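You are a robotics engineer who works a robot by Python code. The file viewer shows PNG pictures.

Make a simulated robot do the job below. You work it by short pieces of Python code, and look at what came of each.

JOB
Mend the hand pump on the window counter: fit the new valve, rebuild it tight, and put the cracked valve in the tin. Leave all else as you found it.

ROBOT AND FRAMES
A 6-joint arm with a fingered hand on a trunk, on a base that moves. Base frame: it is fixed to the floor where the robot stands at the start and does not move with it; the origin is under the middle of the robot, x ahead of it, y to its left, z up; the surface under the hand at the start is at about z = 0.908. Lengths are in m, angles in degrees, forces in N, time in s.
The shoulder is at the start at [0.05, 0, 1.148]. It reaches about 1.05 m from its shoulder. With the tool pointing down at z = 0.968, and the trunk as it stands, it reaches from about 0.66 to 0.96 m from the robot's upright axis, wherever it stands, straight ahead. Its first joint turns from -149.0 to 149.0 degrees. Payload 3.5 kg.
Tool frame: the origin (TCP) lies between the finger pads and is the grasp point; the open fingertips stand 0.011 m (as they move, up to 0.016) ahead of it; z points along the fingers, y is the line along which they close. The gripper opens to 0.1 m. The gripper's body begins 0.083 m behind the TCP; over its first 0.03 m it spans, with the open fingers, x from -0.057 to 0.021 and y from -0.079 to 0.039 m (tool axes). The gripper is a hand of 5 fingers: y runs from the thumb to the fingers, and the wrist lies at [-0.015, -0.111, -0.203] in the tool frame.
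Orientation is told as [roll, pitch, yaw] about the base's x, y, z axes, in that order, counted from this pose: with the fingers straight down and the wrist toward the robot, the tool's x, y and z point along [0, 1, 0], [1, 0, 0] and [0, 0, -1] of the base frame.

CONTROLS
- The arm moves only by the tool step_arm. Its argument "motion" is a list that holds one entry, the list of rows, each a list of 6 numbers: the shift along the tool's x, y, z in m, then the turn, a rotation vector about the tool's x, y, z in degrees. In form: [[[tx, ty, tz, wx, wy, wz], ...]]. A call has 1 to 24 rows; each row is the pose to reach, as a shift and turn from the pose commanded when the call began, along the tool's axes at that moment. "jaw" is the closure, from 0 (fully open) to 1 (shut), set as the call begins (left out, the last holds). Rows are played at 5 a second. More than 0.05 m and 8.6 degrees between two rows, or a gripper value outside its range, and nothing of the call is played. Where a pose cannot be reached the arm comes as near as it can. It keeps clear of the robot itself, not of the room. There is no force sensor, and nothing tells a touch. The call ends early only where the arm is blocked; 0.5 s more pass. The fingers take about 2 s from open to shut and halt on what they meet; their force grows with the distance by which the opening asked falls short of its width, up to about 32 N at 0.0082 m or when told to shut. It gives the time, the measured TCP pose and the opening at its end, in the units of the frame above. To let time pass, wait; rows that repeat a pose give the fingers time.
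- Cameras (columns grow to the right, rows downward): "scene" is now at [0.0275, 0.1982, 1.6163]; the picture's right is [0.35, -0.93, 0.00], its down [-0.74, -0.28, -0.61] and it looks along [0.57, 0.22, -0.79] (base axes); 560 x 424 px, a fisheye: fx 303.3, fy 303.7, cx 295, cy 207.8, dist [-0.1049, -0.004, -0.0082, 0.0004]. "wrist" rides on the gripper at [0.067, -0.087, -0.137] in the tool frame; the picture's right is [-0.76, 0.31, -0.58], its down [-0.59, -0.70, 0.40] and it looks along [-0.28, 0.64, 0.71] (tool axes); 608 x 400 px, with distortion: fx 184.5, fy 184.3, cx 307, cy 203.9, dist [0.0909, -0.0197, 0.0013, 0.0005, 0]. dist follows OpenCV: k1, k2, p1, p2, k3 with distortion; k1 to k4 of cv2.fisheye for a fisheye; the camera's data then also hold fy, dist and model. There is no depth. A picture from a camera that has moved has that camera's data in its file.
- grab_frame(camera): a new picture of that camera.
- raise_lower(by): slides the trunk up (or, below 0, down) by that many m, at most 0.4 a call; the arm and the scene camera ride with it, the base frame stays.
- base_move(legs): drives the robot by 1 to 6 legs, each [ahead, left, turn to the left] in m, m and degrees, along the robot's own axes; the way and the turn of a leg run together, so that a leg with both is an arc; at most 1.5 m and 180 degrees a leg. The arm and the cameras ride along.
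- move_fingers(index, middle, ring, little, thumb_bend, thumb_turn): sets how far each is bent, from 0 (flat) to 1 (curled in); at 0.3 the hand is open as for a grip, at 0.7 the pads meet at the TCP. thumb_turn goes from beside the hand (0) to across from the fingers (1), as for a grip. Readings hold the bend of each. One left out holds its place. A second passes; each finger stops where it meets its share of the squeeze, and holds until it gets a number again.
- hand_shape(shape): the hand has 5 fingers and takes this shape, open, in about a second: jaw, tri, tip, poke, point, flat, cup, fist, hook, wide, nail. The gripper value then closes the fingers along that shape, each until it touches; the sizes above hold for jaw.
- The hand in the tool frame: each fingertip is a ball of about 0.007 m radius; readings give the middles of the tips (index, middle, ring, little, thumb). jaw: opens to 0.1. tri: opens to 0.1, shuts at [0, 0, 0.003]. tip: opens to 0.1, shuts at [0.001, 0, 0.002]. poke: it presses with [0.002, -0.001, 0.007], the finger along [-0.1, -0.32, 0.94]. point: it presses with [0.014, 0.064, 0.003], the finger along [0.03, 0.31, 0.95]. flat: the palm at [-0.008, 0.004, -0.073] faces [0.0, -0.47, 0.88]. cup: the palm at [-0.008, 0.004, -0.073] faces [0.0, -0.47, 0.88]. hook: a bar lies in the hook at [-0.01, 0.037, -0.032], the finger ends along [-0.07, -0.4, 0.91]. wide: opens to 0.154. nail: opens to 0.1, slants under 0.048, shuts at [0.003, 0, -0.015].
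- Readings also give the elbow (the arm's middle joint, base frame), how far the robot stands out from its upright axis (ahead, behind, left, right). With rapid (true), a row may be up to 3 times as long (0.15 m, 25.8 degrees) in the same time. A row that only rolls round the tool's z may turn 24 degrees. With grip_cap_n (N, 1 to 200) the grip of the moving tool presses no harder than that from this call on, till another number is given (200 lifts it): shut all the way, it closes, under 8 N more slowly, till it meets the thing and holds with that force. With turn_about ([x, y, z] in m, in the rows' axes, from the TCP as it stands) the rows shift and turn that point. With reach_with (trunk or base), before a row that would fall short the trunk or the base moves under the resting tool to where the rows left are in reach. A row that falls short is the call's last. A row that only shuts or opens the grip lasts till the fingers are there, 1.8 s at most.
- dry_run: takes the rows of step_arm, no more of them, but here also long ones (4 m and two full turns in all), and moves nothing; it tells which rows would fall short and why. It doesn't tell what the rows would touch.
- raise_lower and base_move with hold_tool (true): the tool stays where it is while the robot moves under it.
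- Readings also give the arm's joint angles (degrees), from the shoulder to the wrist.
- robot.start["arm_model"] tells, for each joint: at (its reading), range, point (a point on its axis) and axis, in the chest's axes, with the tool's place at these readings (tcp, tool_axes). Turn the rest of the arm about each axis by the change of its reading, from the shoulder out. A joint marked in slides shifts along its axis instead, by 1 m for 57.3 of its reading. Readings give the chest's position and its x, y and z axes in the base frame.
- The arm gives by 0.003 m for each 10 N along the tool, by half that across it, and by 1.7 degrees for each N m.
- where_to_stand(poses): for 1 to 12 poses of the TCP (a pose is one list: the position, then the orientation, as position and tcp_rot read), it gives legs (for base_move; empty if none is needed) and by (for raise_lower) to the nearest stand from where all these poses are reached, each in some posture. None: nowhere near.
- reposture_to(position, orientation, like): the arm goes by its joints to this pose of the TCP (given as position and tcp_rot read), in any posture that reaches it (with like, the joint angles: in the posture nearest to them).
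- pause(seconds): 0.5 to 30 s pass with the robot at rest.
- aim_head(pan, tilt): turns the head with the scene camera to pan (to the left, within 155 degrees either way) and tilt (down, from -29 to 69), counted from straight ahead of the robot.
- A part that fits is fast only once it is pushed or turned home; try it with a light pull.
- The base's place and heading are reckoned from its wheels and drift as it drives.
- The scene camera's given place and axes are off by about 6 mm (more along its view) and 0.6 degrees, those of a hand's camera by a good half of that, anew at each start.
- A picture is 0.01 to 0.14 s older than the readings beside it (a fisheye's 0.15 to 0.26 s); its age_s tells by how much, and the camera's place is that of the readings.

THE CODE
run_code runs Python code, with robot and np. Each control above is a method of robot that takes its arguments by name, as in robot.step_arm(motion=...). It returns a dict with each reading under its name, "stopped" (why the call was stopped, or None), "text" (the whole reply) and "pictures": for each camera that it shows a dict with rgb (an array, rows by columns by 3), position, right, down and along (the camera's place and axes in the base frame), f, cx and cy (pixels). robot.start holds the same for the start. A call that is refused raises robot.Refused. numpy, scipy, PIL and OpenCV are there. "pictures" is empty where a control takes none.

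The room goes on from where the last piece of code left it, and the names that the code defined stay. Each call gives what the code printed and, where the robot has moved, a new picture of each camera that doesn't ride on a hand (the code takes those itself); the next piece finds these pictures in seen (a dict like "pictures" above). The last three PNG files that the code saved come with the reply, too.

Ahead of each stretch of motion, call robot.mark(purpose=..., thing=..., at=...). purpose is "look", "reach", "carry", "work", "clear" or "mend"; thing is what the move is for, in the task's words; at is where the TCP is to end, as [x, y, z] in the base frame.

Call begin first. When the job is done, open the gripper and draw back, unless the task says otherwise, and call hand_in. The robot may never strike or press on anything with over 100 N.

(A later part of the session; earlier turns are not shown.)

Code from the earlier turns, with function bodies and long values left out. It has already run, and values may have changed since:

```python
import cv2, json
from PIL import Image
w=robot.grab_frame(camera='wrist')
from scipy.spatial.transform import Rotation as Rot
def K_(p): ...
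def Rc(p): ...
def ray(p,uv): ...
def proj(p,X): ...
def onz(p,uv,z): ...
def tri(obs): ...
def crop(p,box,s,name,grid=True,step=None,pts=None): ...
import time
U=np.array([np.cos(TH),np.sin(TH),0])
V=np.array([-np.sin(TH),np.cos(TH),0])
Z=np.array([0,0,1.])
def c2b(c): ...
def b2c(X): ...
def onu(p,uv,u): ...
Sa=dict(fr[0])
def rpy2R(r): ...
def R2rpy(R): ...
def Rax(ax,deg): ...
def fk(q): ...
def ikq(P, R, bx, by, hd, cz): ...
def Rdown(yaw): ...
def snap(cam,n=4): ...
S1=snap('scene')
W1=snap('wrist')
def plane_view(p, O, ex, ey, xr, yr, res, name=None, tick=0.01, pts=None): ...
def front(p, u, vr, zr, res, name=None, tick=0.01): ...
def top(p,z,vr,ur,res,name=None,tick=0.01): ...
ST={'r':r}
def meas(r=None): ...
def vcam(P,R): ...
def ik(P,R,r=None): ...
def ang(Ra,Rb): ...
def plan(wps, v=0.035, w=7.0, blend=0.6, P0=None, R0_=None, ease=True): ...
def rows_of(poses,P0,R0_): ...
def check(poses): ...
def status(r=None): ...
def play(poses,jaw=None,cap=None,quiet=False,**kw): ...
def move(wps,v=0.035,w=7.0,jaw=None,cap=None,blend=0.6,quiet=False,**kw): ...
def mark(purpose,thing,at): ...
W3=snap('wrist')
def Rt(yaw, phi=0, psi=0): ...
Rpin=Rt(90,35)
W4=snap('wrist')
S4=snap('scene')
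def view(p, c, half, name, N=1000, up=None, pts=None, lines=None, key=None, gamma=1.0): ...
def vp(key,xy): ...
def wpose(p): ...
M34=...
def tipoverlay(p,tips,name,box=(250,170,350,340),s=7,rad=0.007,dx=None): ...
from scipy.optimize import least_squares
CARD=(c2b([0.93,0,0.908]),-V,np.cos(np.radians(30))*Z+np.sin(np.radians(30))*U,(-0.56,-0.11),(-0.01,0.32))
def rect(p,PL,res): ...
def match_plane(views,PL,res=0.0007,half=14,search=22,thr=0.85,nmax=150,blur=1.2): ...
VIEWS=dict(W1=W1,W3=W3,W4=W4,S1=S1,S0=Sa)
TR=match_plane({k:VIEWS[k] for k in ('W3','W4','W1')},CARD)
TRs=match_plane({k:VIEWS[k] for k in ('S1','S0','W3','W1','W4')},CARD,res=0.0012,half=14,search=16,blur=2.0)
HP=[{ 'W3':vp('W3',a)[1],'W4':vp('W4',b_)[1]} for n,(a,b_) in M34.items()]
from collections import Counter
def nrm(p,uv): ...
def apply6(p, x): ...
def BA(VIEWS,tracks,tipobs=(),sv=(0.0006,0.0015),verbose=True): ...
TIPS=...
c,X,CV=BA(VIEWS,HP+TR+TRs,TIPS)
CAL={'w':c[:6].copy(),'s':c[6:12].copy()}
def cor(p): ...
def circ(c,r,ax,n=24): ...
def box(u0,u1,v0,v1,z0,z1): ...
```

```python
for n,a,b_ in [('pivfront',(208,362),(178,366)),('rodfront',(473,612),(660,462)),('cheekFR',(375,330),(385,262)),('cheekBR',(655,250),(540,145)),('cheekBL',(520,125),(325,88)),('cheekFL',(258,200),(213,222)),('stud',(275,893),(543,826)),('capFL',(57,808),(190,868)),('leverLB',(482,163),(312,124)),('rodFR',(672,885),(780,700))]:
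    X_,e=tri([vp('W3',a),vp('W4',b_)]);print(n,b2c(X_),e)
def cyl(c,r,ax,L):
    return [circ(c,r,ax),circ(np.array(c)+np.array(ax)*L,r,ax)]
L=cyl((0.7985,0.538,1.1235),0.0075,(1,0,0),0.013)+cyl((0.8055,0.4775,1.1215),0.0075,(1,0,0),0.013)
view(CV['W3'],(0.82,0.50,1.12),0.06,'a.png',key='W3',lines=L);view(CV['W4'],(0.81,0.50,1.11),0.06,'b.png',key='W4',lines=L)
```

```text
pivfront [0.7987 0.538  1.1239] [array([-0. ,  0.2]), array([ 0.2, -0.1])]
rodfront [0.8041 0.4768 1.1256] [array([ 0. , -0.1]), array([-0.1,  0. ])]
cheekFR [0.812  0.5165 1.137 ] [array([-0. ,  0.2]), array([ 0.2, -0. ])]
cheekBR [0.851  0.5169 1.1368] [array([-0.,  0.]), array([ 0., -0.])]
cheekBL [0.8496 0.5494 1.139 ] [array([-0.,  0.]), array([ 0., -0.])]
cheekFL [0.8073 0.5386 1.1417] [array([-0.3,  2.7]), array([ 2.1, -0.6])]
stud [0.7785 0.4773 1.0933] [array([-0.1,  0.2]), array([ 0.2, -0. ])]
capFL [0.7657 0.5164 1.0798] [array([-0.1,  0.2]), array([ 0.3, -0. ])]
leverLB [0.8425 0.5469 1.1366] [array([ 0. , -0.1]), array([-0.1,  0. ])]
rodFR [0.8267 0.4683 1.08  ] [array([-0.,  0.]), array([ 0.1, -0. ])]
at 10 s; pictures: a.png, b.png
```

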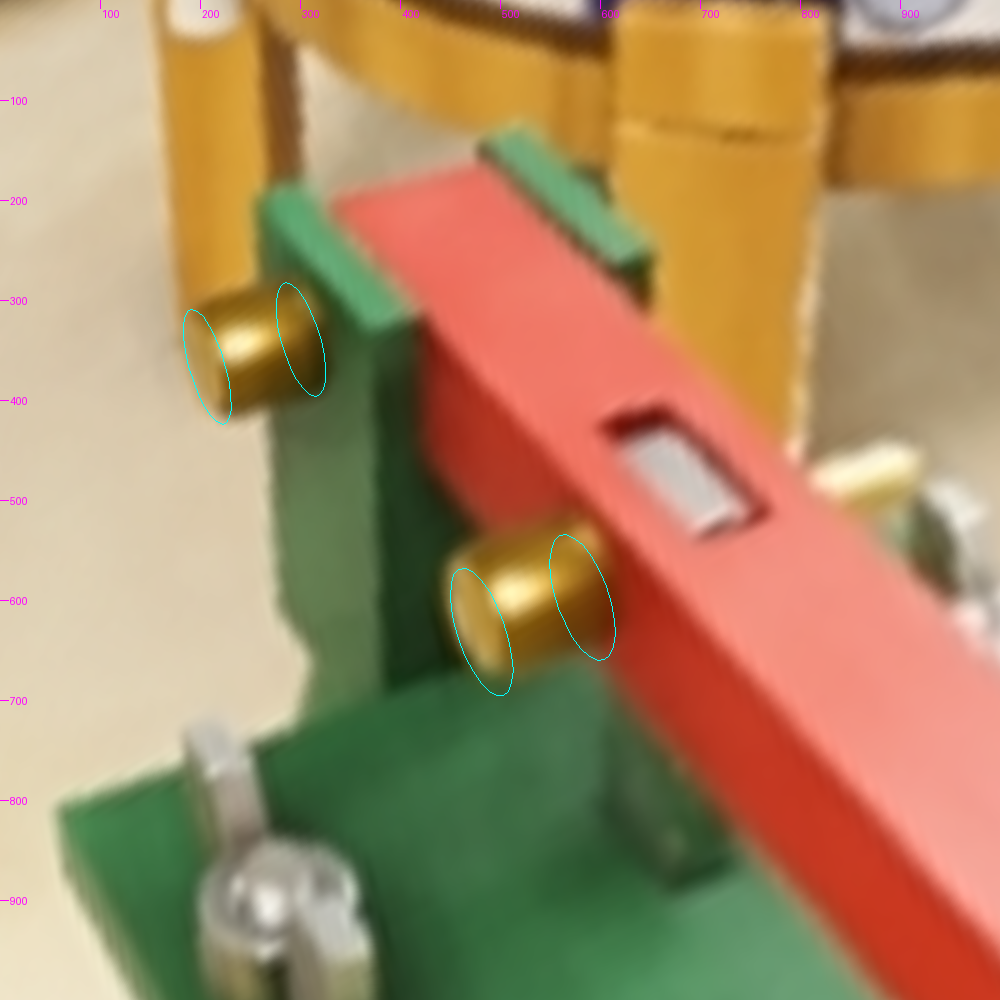

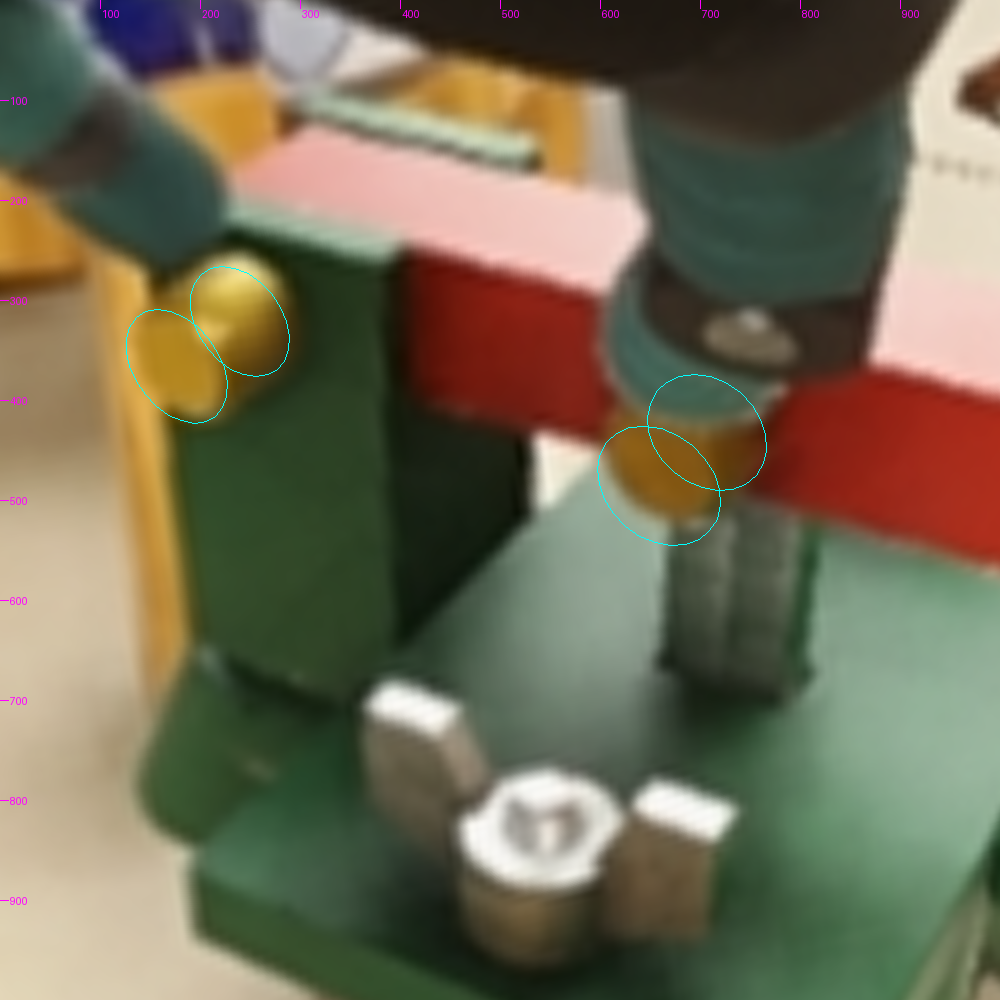

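```python
def onv(p,uv,v):
    d=ray(p,uv);o=np.array(p['position']); return o+d*(v-o@V)/(d@V)
print('pin tip',b2c(onv(*vp('W3',(915,462)),0.4778)))
P_=np.array([0.6819,0.4995,1.1789]);R_=rpy2R([-0.1,0.2,57.3]);print(R_.T@(W3['position']-P_))
P_,R_=meas(robot.start);print(R_.T@(w['pictures']['wrist']['position']-P_))
P_,R_=meas();print(R_.T@(W4['position']-P_))
for i in range(3): print(robot.grab_frame(camera='wrist')['pictures']['wrist']['position'])
print(robot.dry_run(motion=[[[0,0,0.01,0,0,0]]]))
print(b2c(meas()[0]),b2c(wpose(W4)[0]))
```

```text
pin tip [0.8643 0.4778 1.1246]
[ 0.0655 -0.0864 -0.1383]
[ 0.0686 -0.0859 -0.1354]
[ 0.0663 -0.0881 -0.1367]
[0.4858 0.573  1.2383]
[0.4858 0.573  1.2383]
[0.4858 0.573  1.2383]
{'stopped': None, 'text': 'every row is in reach\nfingertips at the last pose, as now bent (base frame): [[0.584, 0.724, 1.155], [0.583, 0.682, 1.189], [0.592, 0.68, 1.205], [0.594, 0.681, 1.217], [0.6, 0.671, 1.155]]', 'every row is in reach': '', 'fingertips at the last pose, as now bent (base frame)': [[0.584, 0.724, 1.155], [0.583, 0.682, 1.189], [0.592, 0.68, 1.205], [0.594, 0.681, 1.217], [0.6, 0.671, 1.155]], 'pictures': {}}
[0.7672 0.49   1.1641] [0.7682 0.4881 1.1655]
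at 10 s; pictures: scene
```

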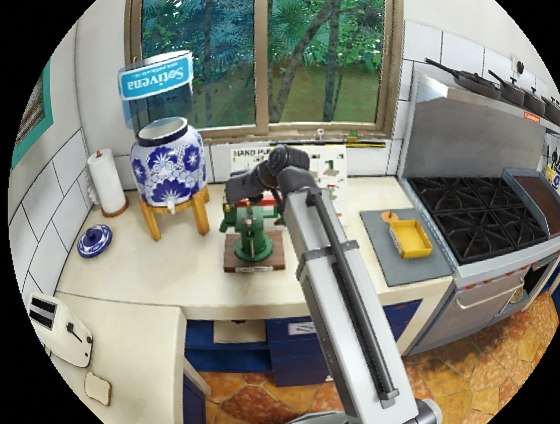

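```python
CAMP=np.array([0.067,-0.087,-0.137])
def cmdpose(n=6):
    rs=np.random.RandomState(1);tips=np.array(ST['r']['fingertips']);A=[];B=[]
    for i in range(n):
        d=np.r_[rs.uniform(-.08,.08,3)];d[2]=-abs(d[2])
        o=robot.dry_run(motion=[[list(map(float,np.r_[d,0,0,0]))]])
        t=o.get('fingertips at the last pose, as now bent (base frame)')
        if t is None or 'every row is in reach' not in o: continue
        A+=list(tips+d);B+=t
    A=np.array(A);B=np.array(B);R=Rot.align_vectors(B-B.mean(0),A-A.mean(0))[0].as_matrix();P=B.mean(0)-R@A.mean(0)
    return P,R,np.abs(A@R.T+P-B).max()
Pc_,Rc_,e=cmdpose(10);print(b2c(Pc_),R2rpy(Rc_),e)
print('mine',b2c(ST['P']),R2rpy(ST['R']));print('read',b2c(meas()[0]),ST['r']['tcp_rot']);print('cam',b2c(wpose(W4)[0]),R2rpy(wpose(W4)[1]))
```

```text
[0.766  0.4889 1.1661] [-34.9926  -0.1867 107.5115] 0.001371111509524181
mine [0.765 0.49  1.165] [-35.    0.  107.4]
read [0.7672 0.49   1.1641] [-34.8, -0.1, 107.5]
cam [0.7679 0.4891 1.1643] [-34.9091  -0.031  107.6454]
at 10 s; pictures: scene
```

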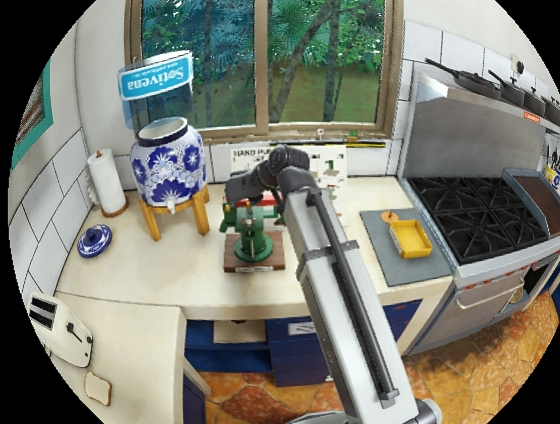

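```python
def cmdpose(n=14):
    rs=np.random.RandomState(1);D=[];B=[]
    for i in range(n*2):
        d=rs.uniform(-.05,.05,3);d[2]=-abs(d[2]);wv=rs.uniform(-25,25,3)
        o=robot.dry_run(motion=[[list(map(float,np.r_[d,wv]))]])
        t=o.get('fingertips at the last pose, as now bent (base frame)')
        if t is None or 'every row is in reach' not in o: continue
        D.append((d,Rot.from_rotvec(np.radians(wv)).as_matrix()));B.append(t)
        if len(D)>=n:break
    B=np.array(B)
    def f(x):
        R=Rot.from_rotvec(x[3:6]).as_matrix()@ST['R'];T=x[6:].reshape(5,3)
        return (np.array([x[:3]+(d+T@Rr.T)@R.T for d,Rr in D])-B).ravel()
    s=least_squares(f,np.r_[ST['P'],0,0,0,np.ravel(ST['r']['fingertips'])]);x=s.x
    return x[:3],Rot.from_rotvec(x[3:6]).as_matrix()@ST['R'],x[6:].reshape(5,3),np.abs(s.fun).max()
t0=time.time();Pc_,Rc_,T_,e=cmdpose(30);print(b2c(Pc_),R2rpy(Rc_),T_,e,time.time()-t0)
```

```text
[0.7659 0.4887 1.166 ] [-35.0028  -0.1788 107.4086] [[ 0.0002  0.027   0.0039]
 [-0.0088 -0.0121 -0.032 ]
 [-0.0238 -0.017  -0.041 ]
 [-0.0328 -0.016  -0.049 ]
 [ 0.0001 -0.0281  0.0029]] 0.0005834178089872966 8.399261236190796
at 10 s; pictures: scene
```

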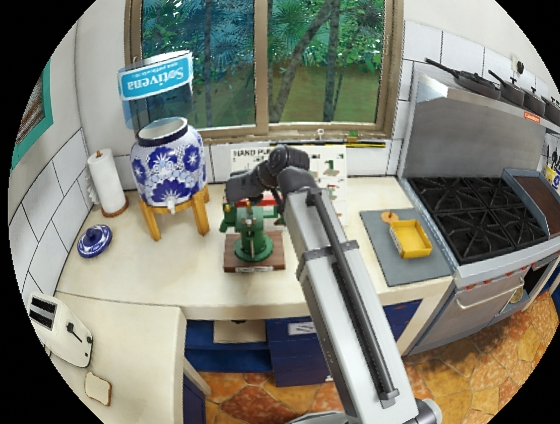

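```python
ST['P'],ST['R']=Pc_,Rc_
LOG=[]
def wsnap(name,n=3):
    p=snap('wrist',n);p['cmd']=(ST['P'].copy(),ST['R'].copy());p['read']=meas();p['tips']=np.array(ST['r']['fingertips']);VIEWS[name]=p
    P,R=wpose(p);LOG.append((name,b2c(ST['P']),b2c(meas()[0]-ST['P']),b2c(P-ST['P'])))
    print(name,'cam-cmd mm',np.round(b2c(P-ST['P'])*1000,1),'deg',np.round(b2c(np.degrees(Rot.from_matrix(R@ST['R'].T).as_rotvec())),2))
    return cor(p)
def full(p,name='c.png'): Image.fromarray(p['rgb']).resize((1216,800),Image.LANCZOS).save(name)
BIAS=c2b((0.0016,0.0005,-0.0015))
PIN=np.array([0.0002,0,0.003])
def tcp_for(c,R,off=PIN,bias=True): return c2b(c)-R@np.array(off)-(BIAS if bias else 0)
g1=tcp_for((0.8095,0.4773,1.1248),Rpin)
mark('reach','rod pin of the pump lever',g1)
move([(g1-Rpin[:,2]*0.025,Rpin),(g1,Rpin,0.012)],v=0.02,jaw=0.68)
W5=wsnap('W5');print(ST['r']['fingertips'])
L=cyl((0.7985,0.5378,1.1245),0.007,(1,0,0),0.014)+cyl((0.8045,0.4773,1.1248),0.007,(1,0,0),0.014)
view(W5,(0.81,0.485,1.12),0.06,'a.png',key='W5',lines=L)
```

```text
t 11.5 tcp(c) [0.8072 0.4773 1.1279] err mm [ 0.8  0.5 -1. ] rot err [0.1 0.2 0.1] gap 0.0341 stop None q [-10.2, 104.9, 0.0, 7.0, 33.9, -68.7, -94.5] chestz 1.1477
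W5 cam-cmd mm [ 1.6  1.1 -0.4] deg [0.   0.25 0.3 ]
[[0.0003, 0.0232, 0.0036], [-0.0091, -0.0111, -0.0324], [-0.0231, -0.0166, -0.0404], [-0.0348, -0.0149, -0.0493], [-0.0004, -0.024, 0.0019]]
at 11 s; pictures: scene, a.png
```

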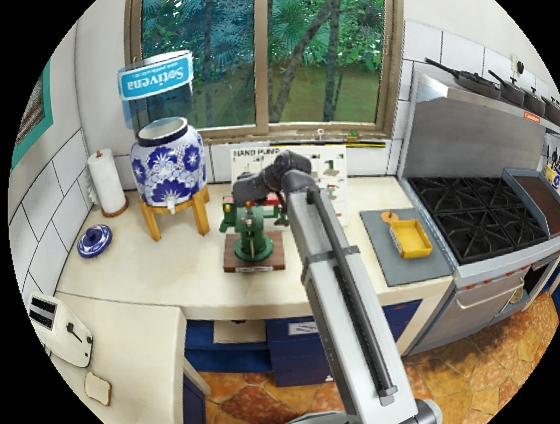

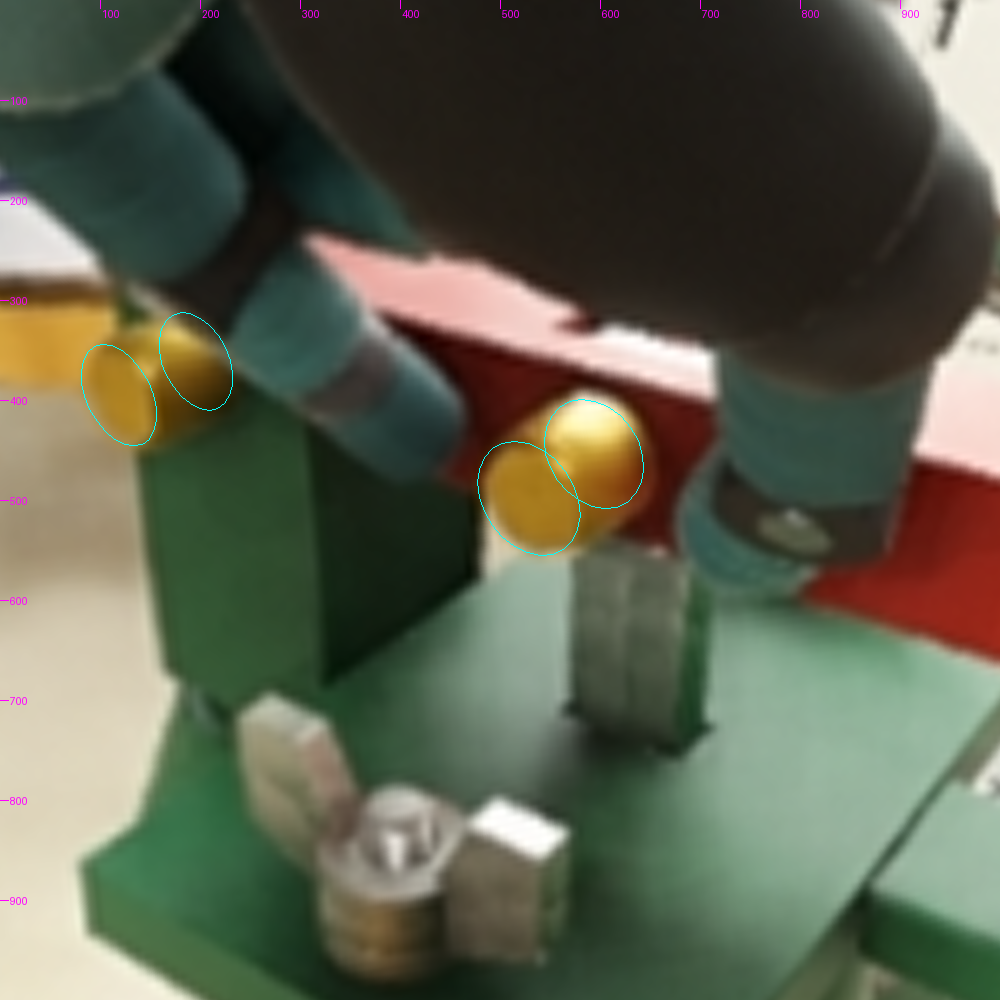

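```python
def grip(jaw,cap=None,n=1,shift=None):
    P=ST['P']+(0 if shift is None else c2b(shift))
    r=play([(P,ST['R'])]*n,jaw=jaw,cap=cap);print('tips',r['fingertips'],'bend',r['bend']);return r
grip(1.0,20,shift=(0.001,0,0))
W6=wsnap('W6');view(W6,(0.81,0.485,1.12),0.06,'a.png',key='W6',lines=L)
GP={'pin1':(ST['P'].copy(),ST['R'].copy())}
```

```text
t 13.2 tcp(c) [0.8078 0.477  1.1292] err mm [0.5 0.2 0.3] rot err [0.1 0.2 0.1] gap 0.0147 stop None q [-10.2, 104.9, 0.0, 7.0, 33.9, -68.7, -94.5] chestz 1.1477
tips [[0.0008, 0.0161, 0.0029], [-0.0085, -0.0117, -0.0327], [-0.023, -0.0169, -0.0426], [-0.0335, -0.0157, -0.0498], [0.001, -0.0096, 0.0025]] bend [0.62, 0.92, 0.94, 0.96, 0.66, 1.0]
W6 cam-cmd mm [0.1 1.3 0.7] deg [0.02 0.1  0.3 ]
at 13 s; pictures: scene, a.png
```

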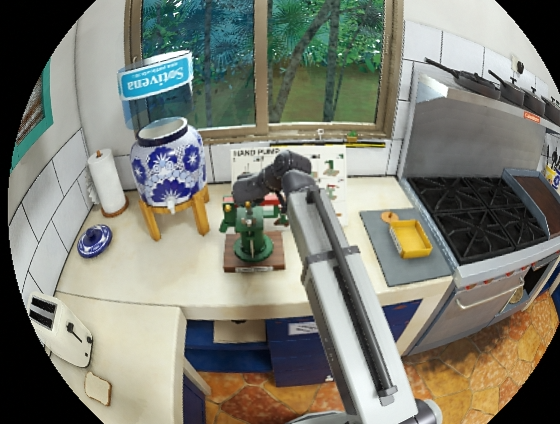

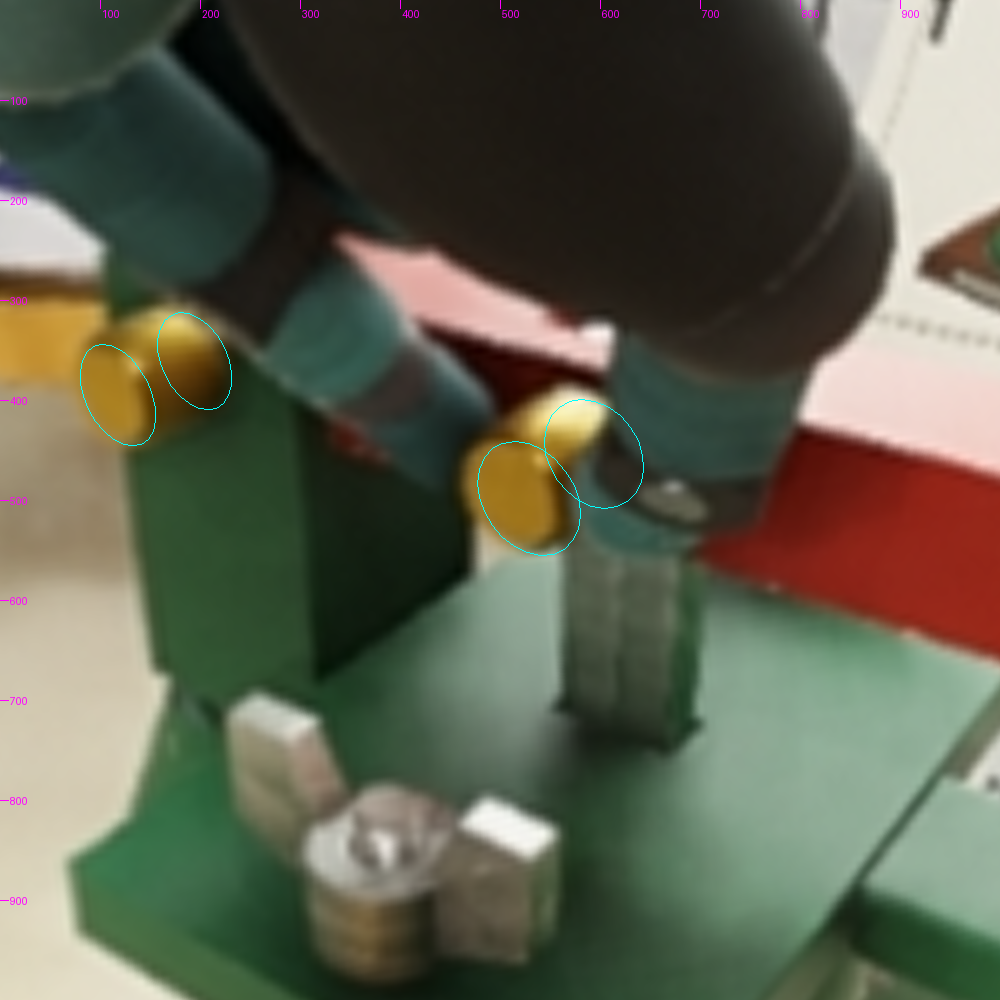

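```python
PD=c2b((1,0.008,0));PD/=np.linalg.norm(PD)
P0=ST['P'].copy()
mark('work','pull the rod pin out',P0-PD*0.056)
move([(P0-PD*0.010,None)],v=0.004)
W7=wsnap('W7');view(W7,(0.81,0.485,1.12),0.06,'a.png',key='W7',lines=L);print(ST['r']['fingertips'])
```

```text
t 14.4 tcp(c) [0.7974 0.4775 1.1295] err mm [0.  0.8 0.6] rot err [0.1 0.2 0.1] gap 0.019 stop None q [-10.3, 105.1, 0.0, 6.5, 33.8, -68.9, -94.3] chestz 1.1477
W7 cam-cmd mm [ 0.1  1.8 -0.4] deg [0.07 0.05 0.27]
[[0.0008, 0.0161, 0.0029], [-0.0079, -0.016, -0.0467], [-0.0227, -0.0194, -0.0547], [-0.0321, -0.0168, -0.0622], [0.0, -0.0103, 0.0009]]
at 14 s; pictures: scene, a.png
```

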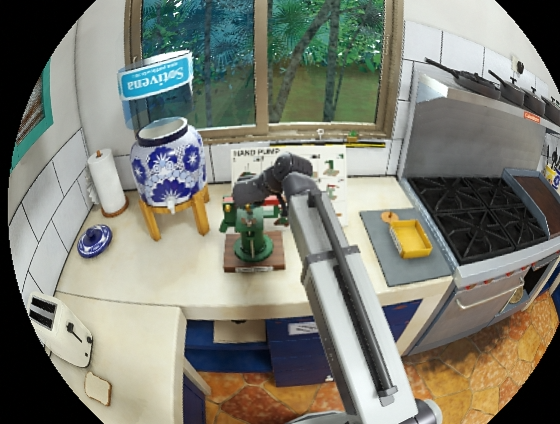

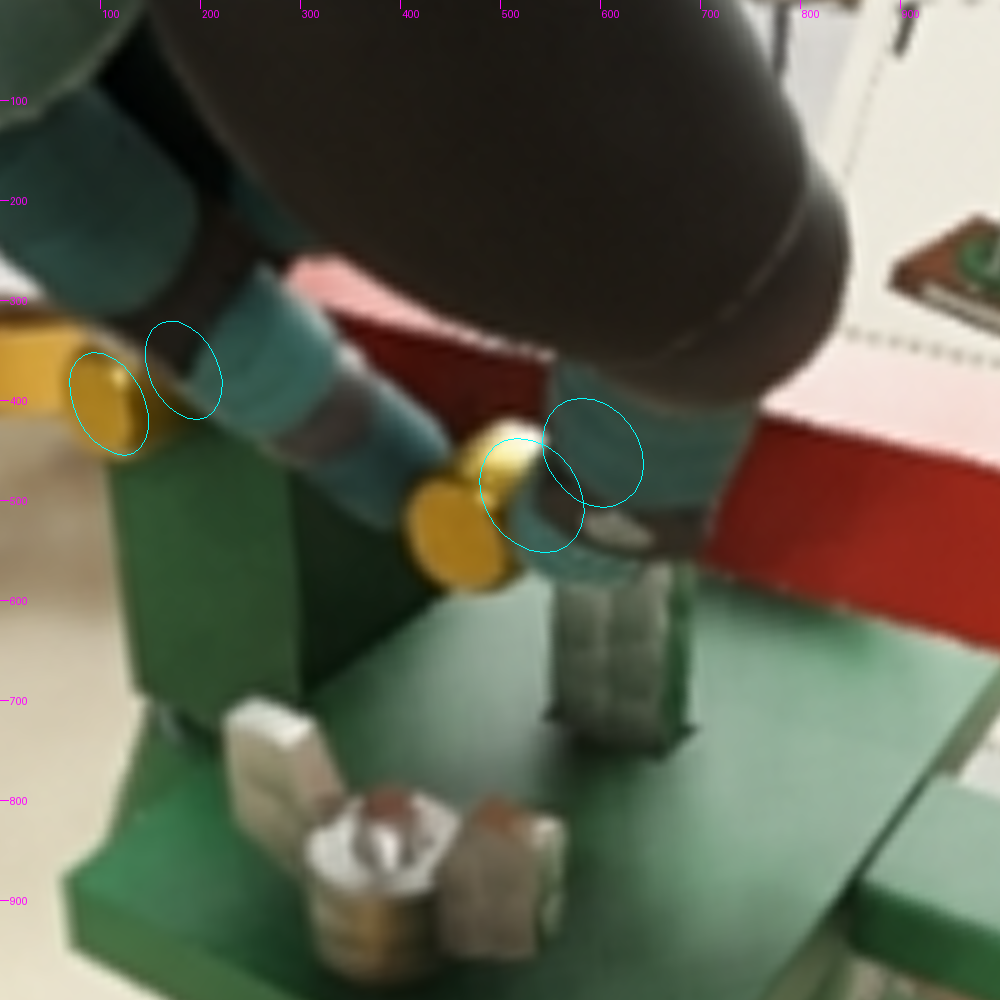

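```python
move([(P0-PD*0.060,None)],v=0.012)
W8=wsnap('W8');view(W8,(0.785,0.48,1.12),0.06,'a.png',key='W8');print(ST['r']['fingertips'])
view(CV['W3'],(0.80,0.42,0.92),0.13,'b.png',key='W3');view(W8,(0.80,0.42,0.92),0.15,'c.png',key='W8b')
```

```text
t 16.1 tcp(c) [0.7472 0.4769 1.128 ] err mm [-0.1  0.6 -0.9] rot err [ 0.  -0.   0.1] gap 0.0118 stop None q [-11.2, 106.5, 0.0, 3.8, 33.0, -69.5, -92.7] chestz 1.1477
W8 cam-cmd mm [0.7 1.1 1.4] deg [ 0.11 -0.01  0.27]
[[-0.0001, 0.0165, 0.0034], [-0.0091, -0.0113, -0.0338], [-0.0237, -0.0168, -0.0406], [-0.0331, -0.0162, -0.0497], [0.0015, -0.0076, 0.0024]]
at 17 s; pictures: scene, a.png, b.png, c.png
```

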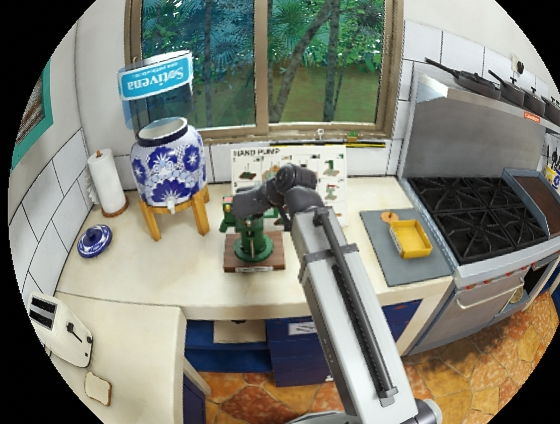

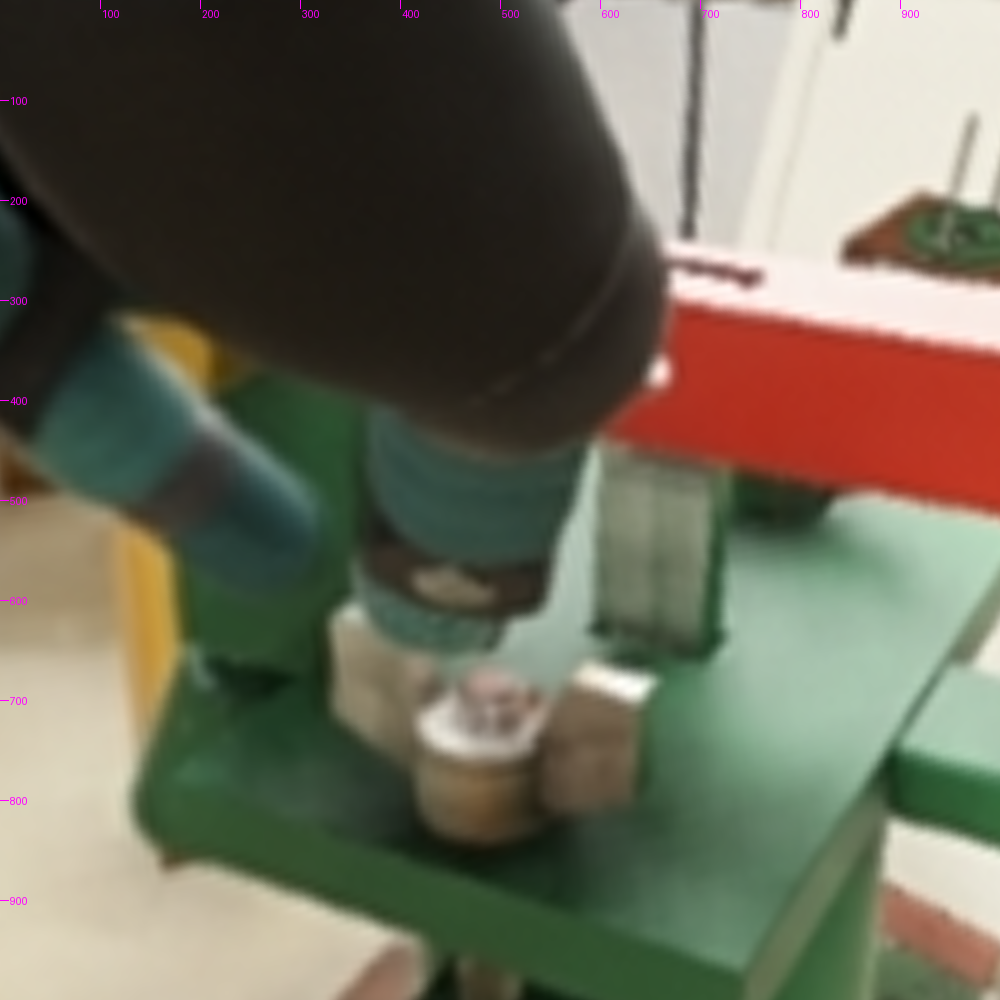

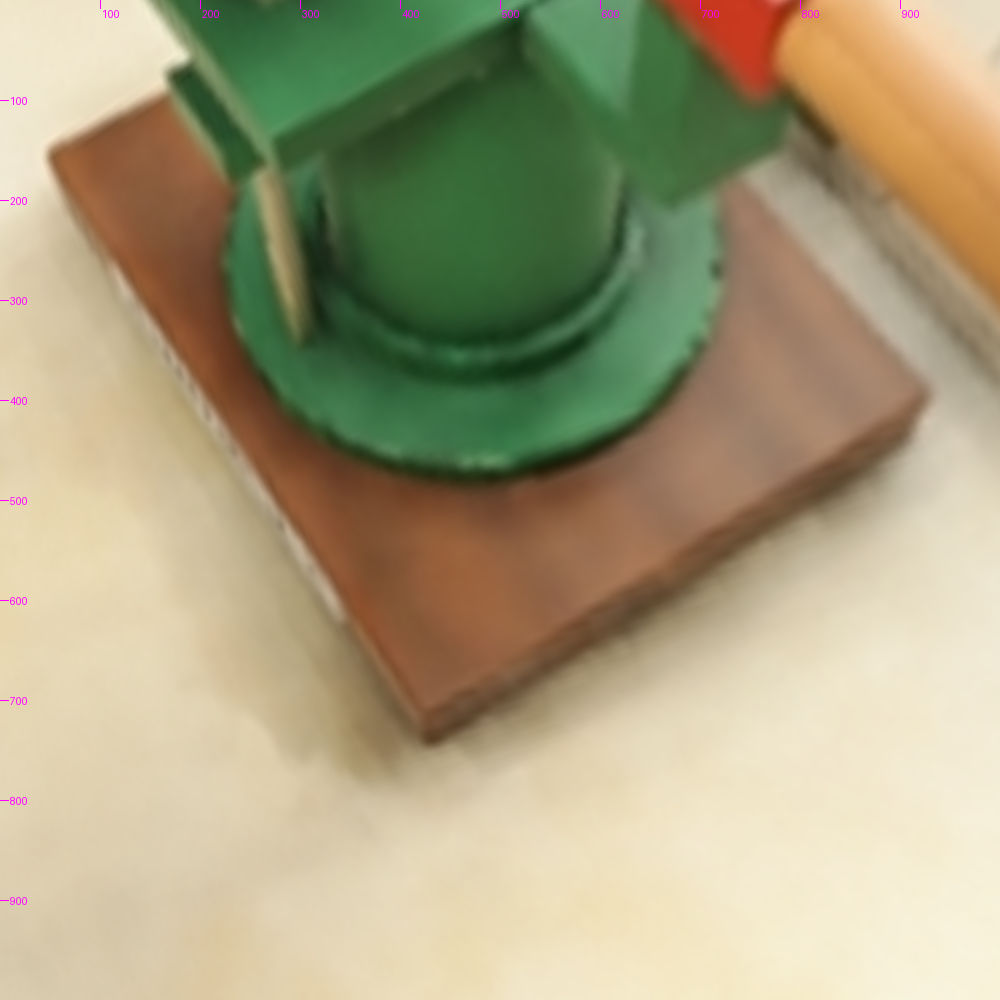

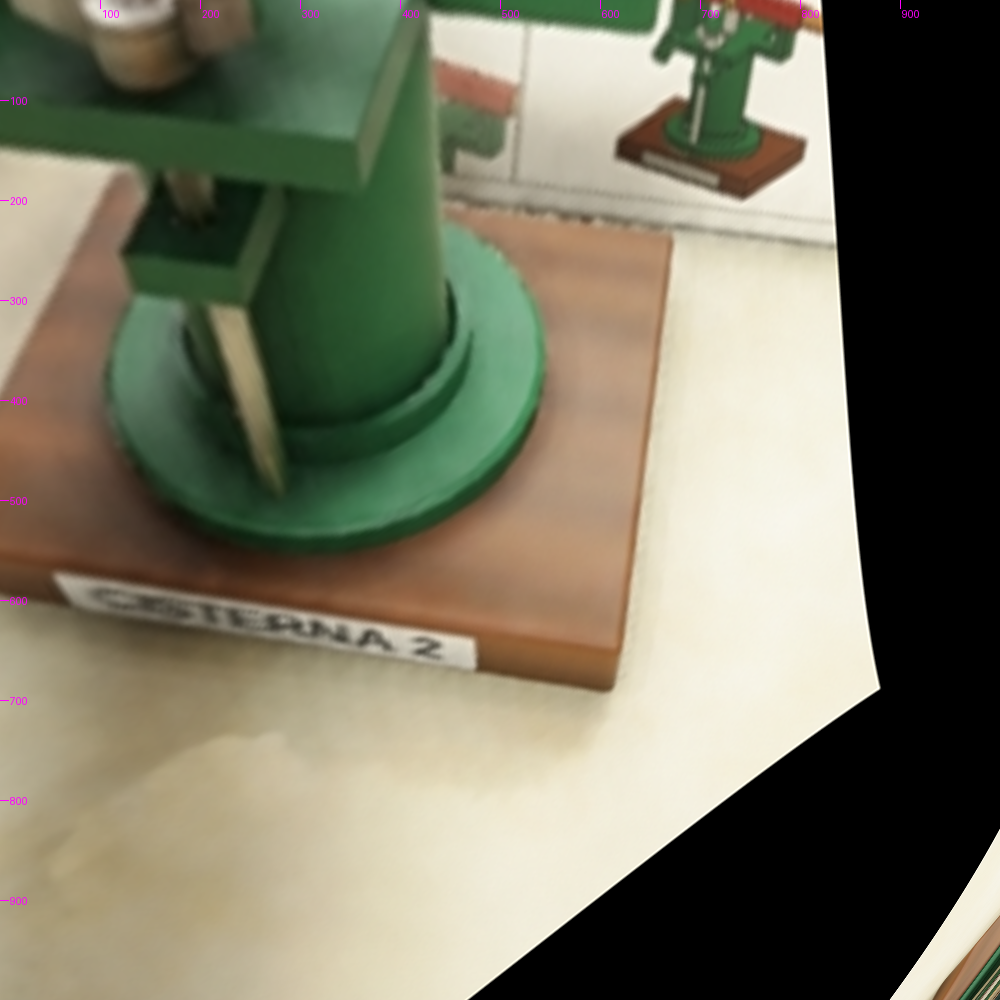

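```python
full(W8,'a.png');S8=snap('scene');crop(S8,(200,150,330,290),7,'b.png');crop(W8,(240,170,360,310),7,'c.png');print(ST['r']['text'])
```

```text
clock: 16.1
position: [0.5704, 0.6785, 1.128]
tcp_rot: [-35.0, 0.0, 107.5]
finger_gap: 0.0118
shape: tip
bend: [0.62, 0.92, 0.94, 0.96, 0.7, 1.0]
fingertips: [[-0.0001, 0.0165, 0.0034], [-0.0091, -0.0113, -0.0338], [-0.0237, -0.0168, -0.0406], [-0.0331, -0.0162, -0.0497], [0.0015, -0.0076, 0.0024]]
joint angles: [-11.2, 106.5, 0.0, 3.8, 33.0, -69.5, -92.7]
elbow: [0.4216, 0.4936, 1.2754]
joints allow a turn about the tool's z of: [30.0, -100.0]
trunk travel left (down, up): [-0.643, 0.067]
robot x, y, heading: [-0.0027, 0.2803, 16.9]
stands out: [0.69, 0.333, 0.31, 0.31]
chest position: [-0.0039, 0.2798, 1.1477]
chest axes: [[0.9572, 0.2895, 0.0007], [-0.2895, 0.9572, -0.001], [-0.0009, 0.0007, 1.0]]
head pan, tilt: [-6.0, 37.9]
at 20 s; pictures: a.png, b.png, c.png
```

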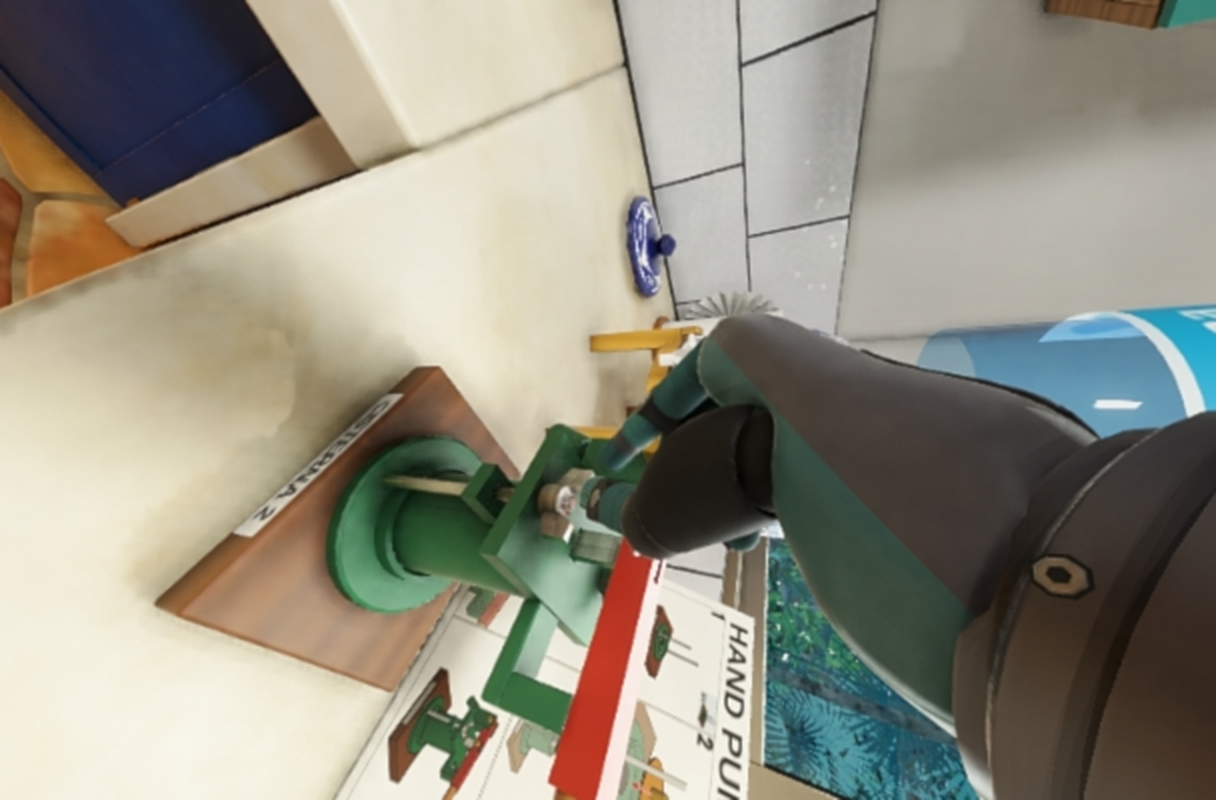

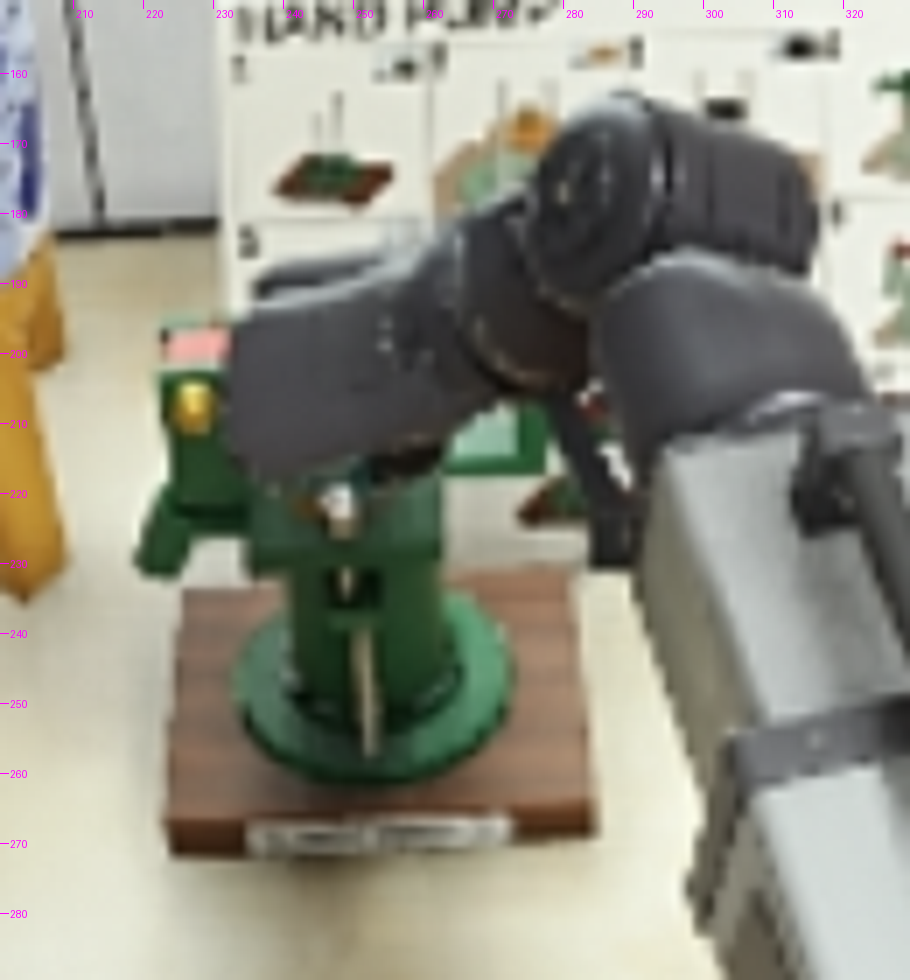

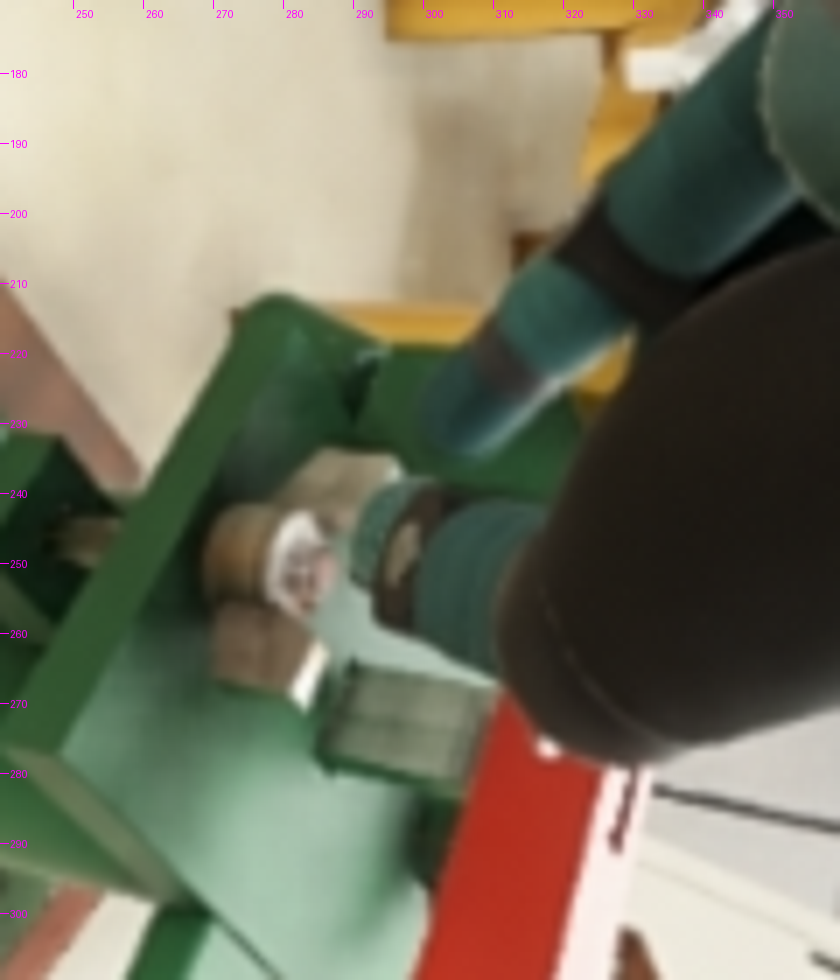

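```python
S9=snap('scene',6);W9=wsnap('W9')
Image.fromarray(S9['rgb']).resize((1400,1060),Image.LANCZOS).save('a.png')
d=np.abs(S9['rgb'].astype(int)-S4['rgb']).max(2);Image.fromarray(np.clip(d*4,0,255).astype(np.uint8)).resize((1400,1060)).save('b.png')
view(W9,(0.785,0.48,1.12),0.06,'c.png',lines=L+[circ((0.8195,0.4773,1.1248),0.004,(1,0,0))],gamma=0.7)
```

```text
W9 cam-cmd mm [0.7 1.1 1.4] deg [ 0.11 -0.01  0.27]
at 22 s; pictures: a.png, b.png, c.png
```

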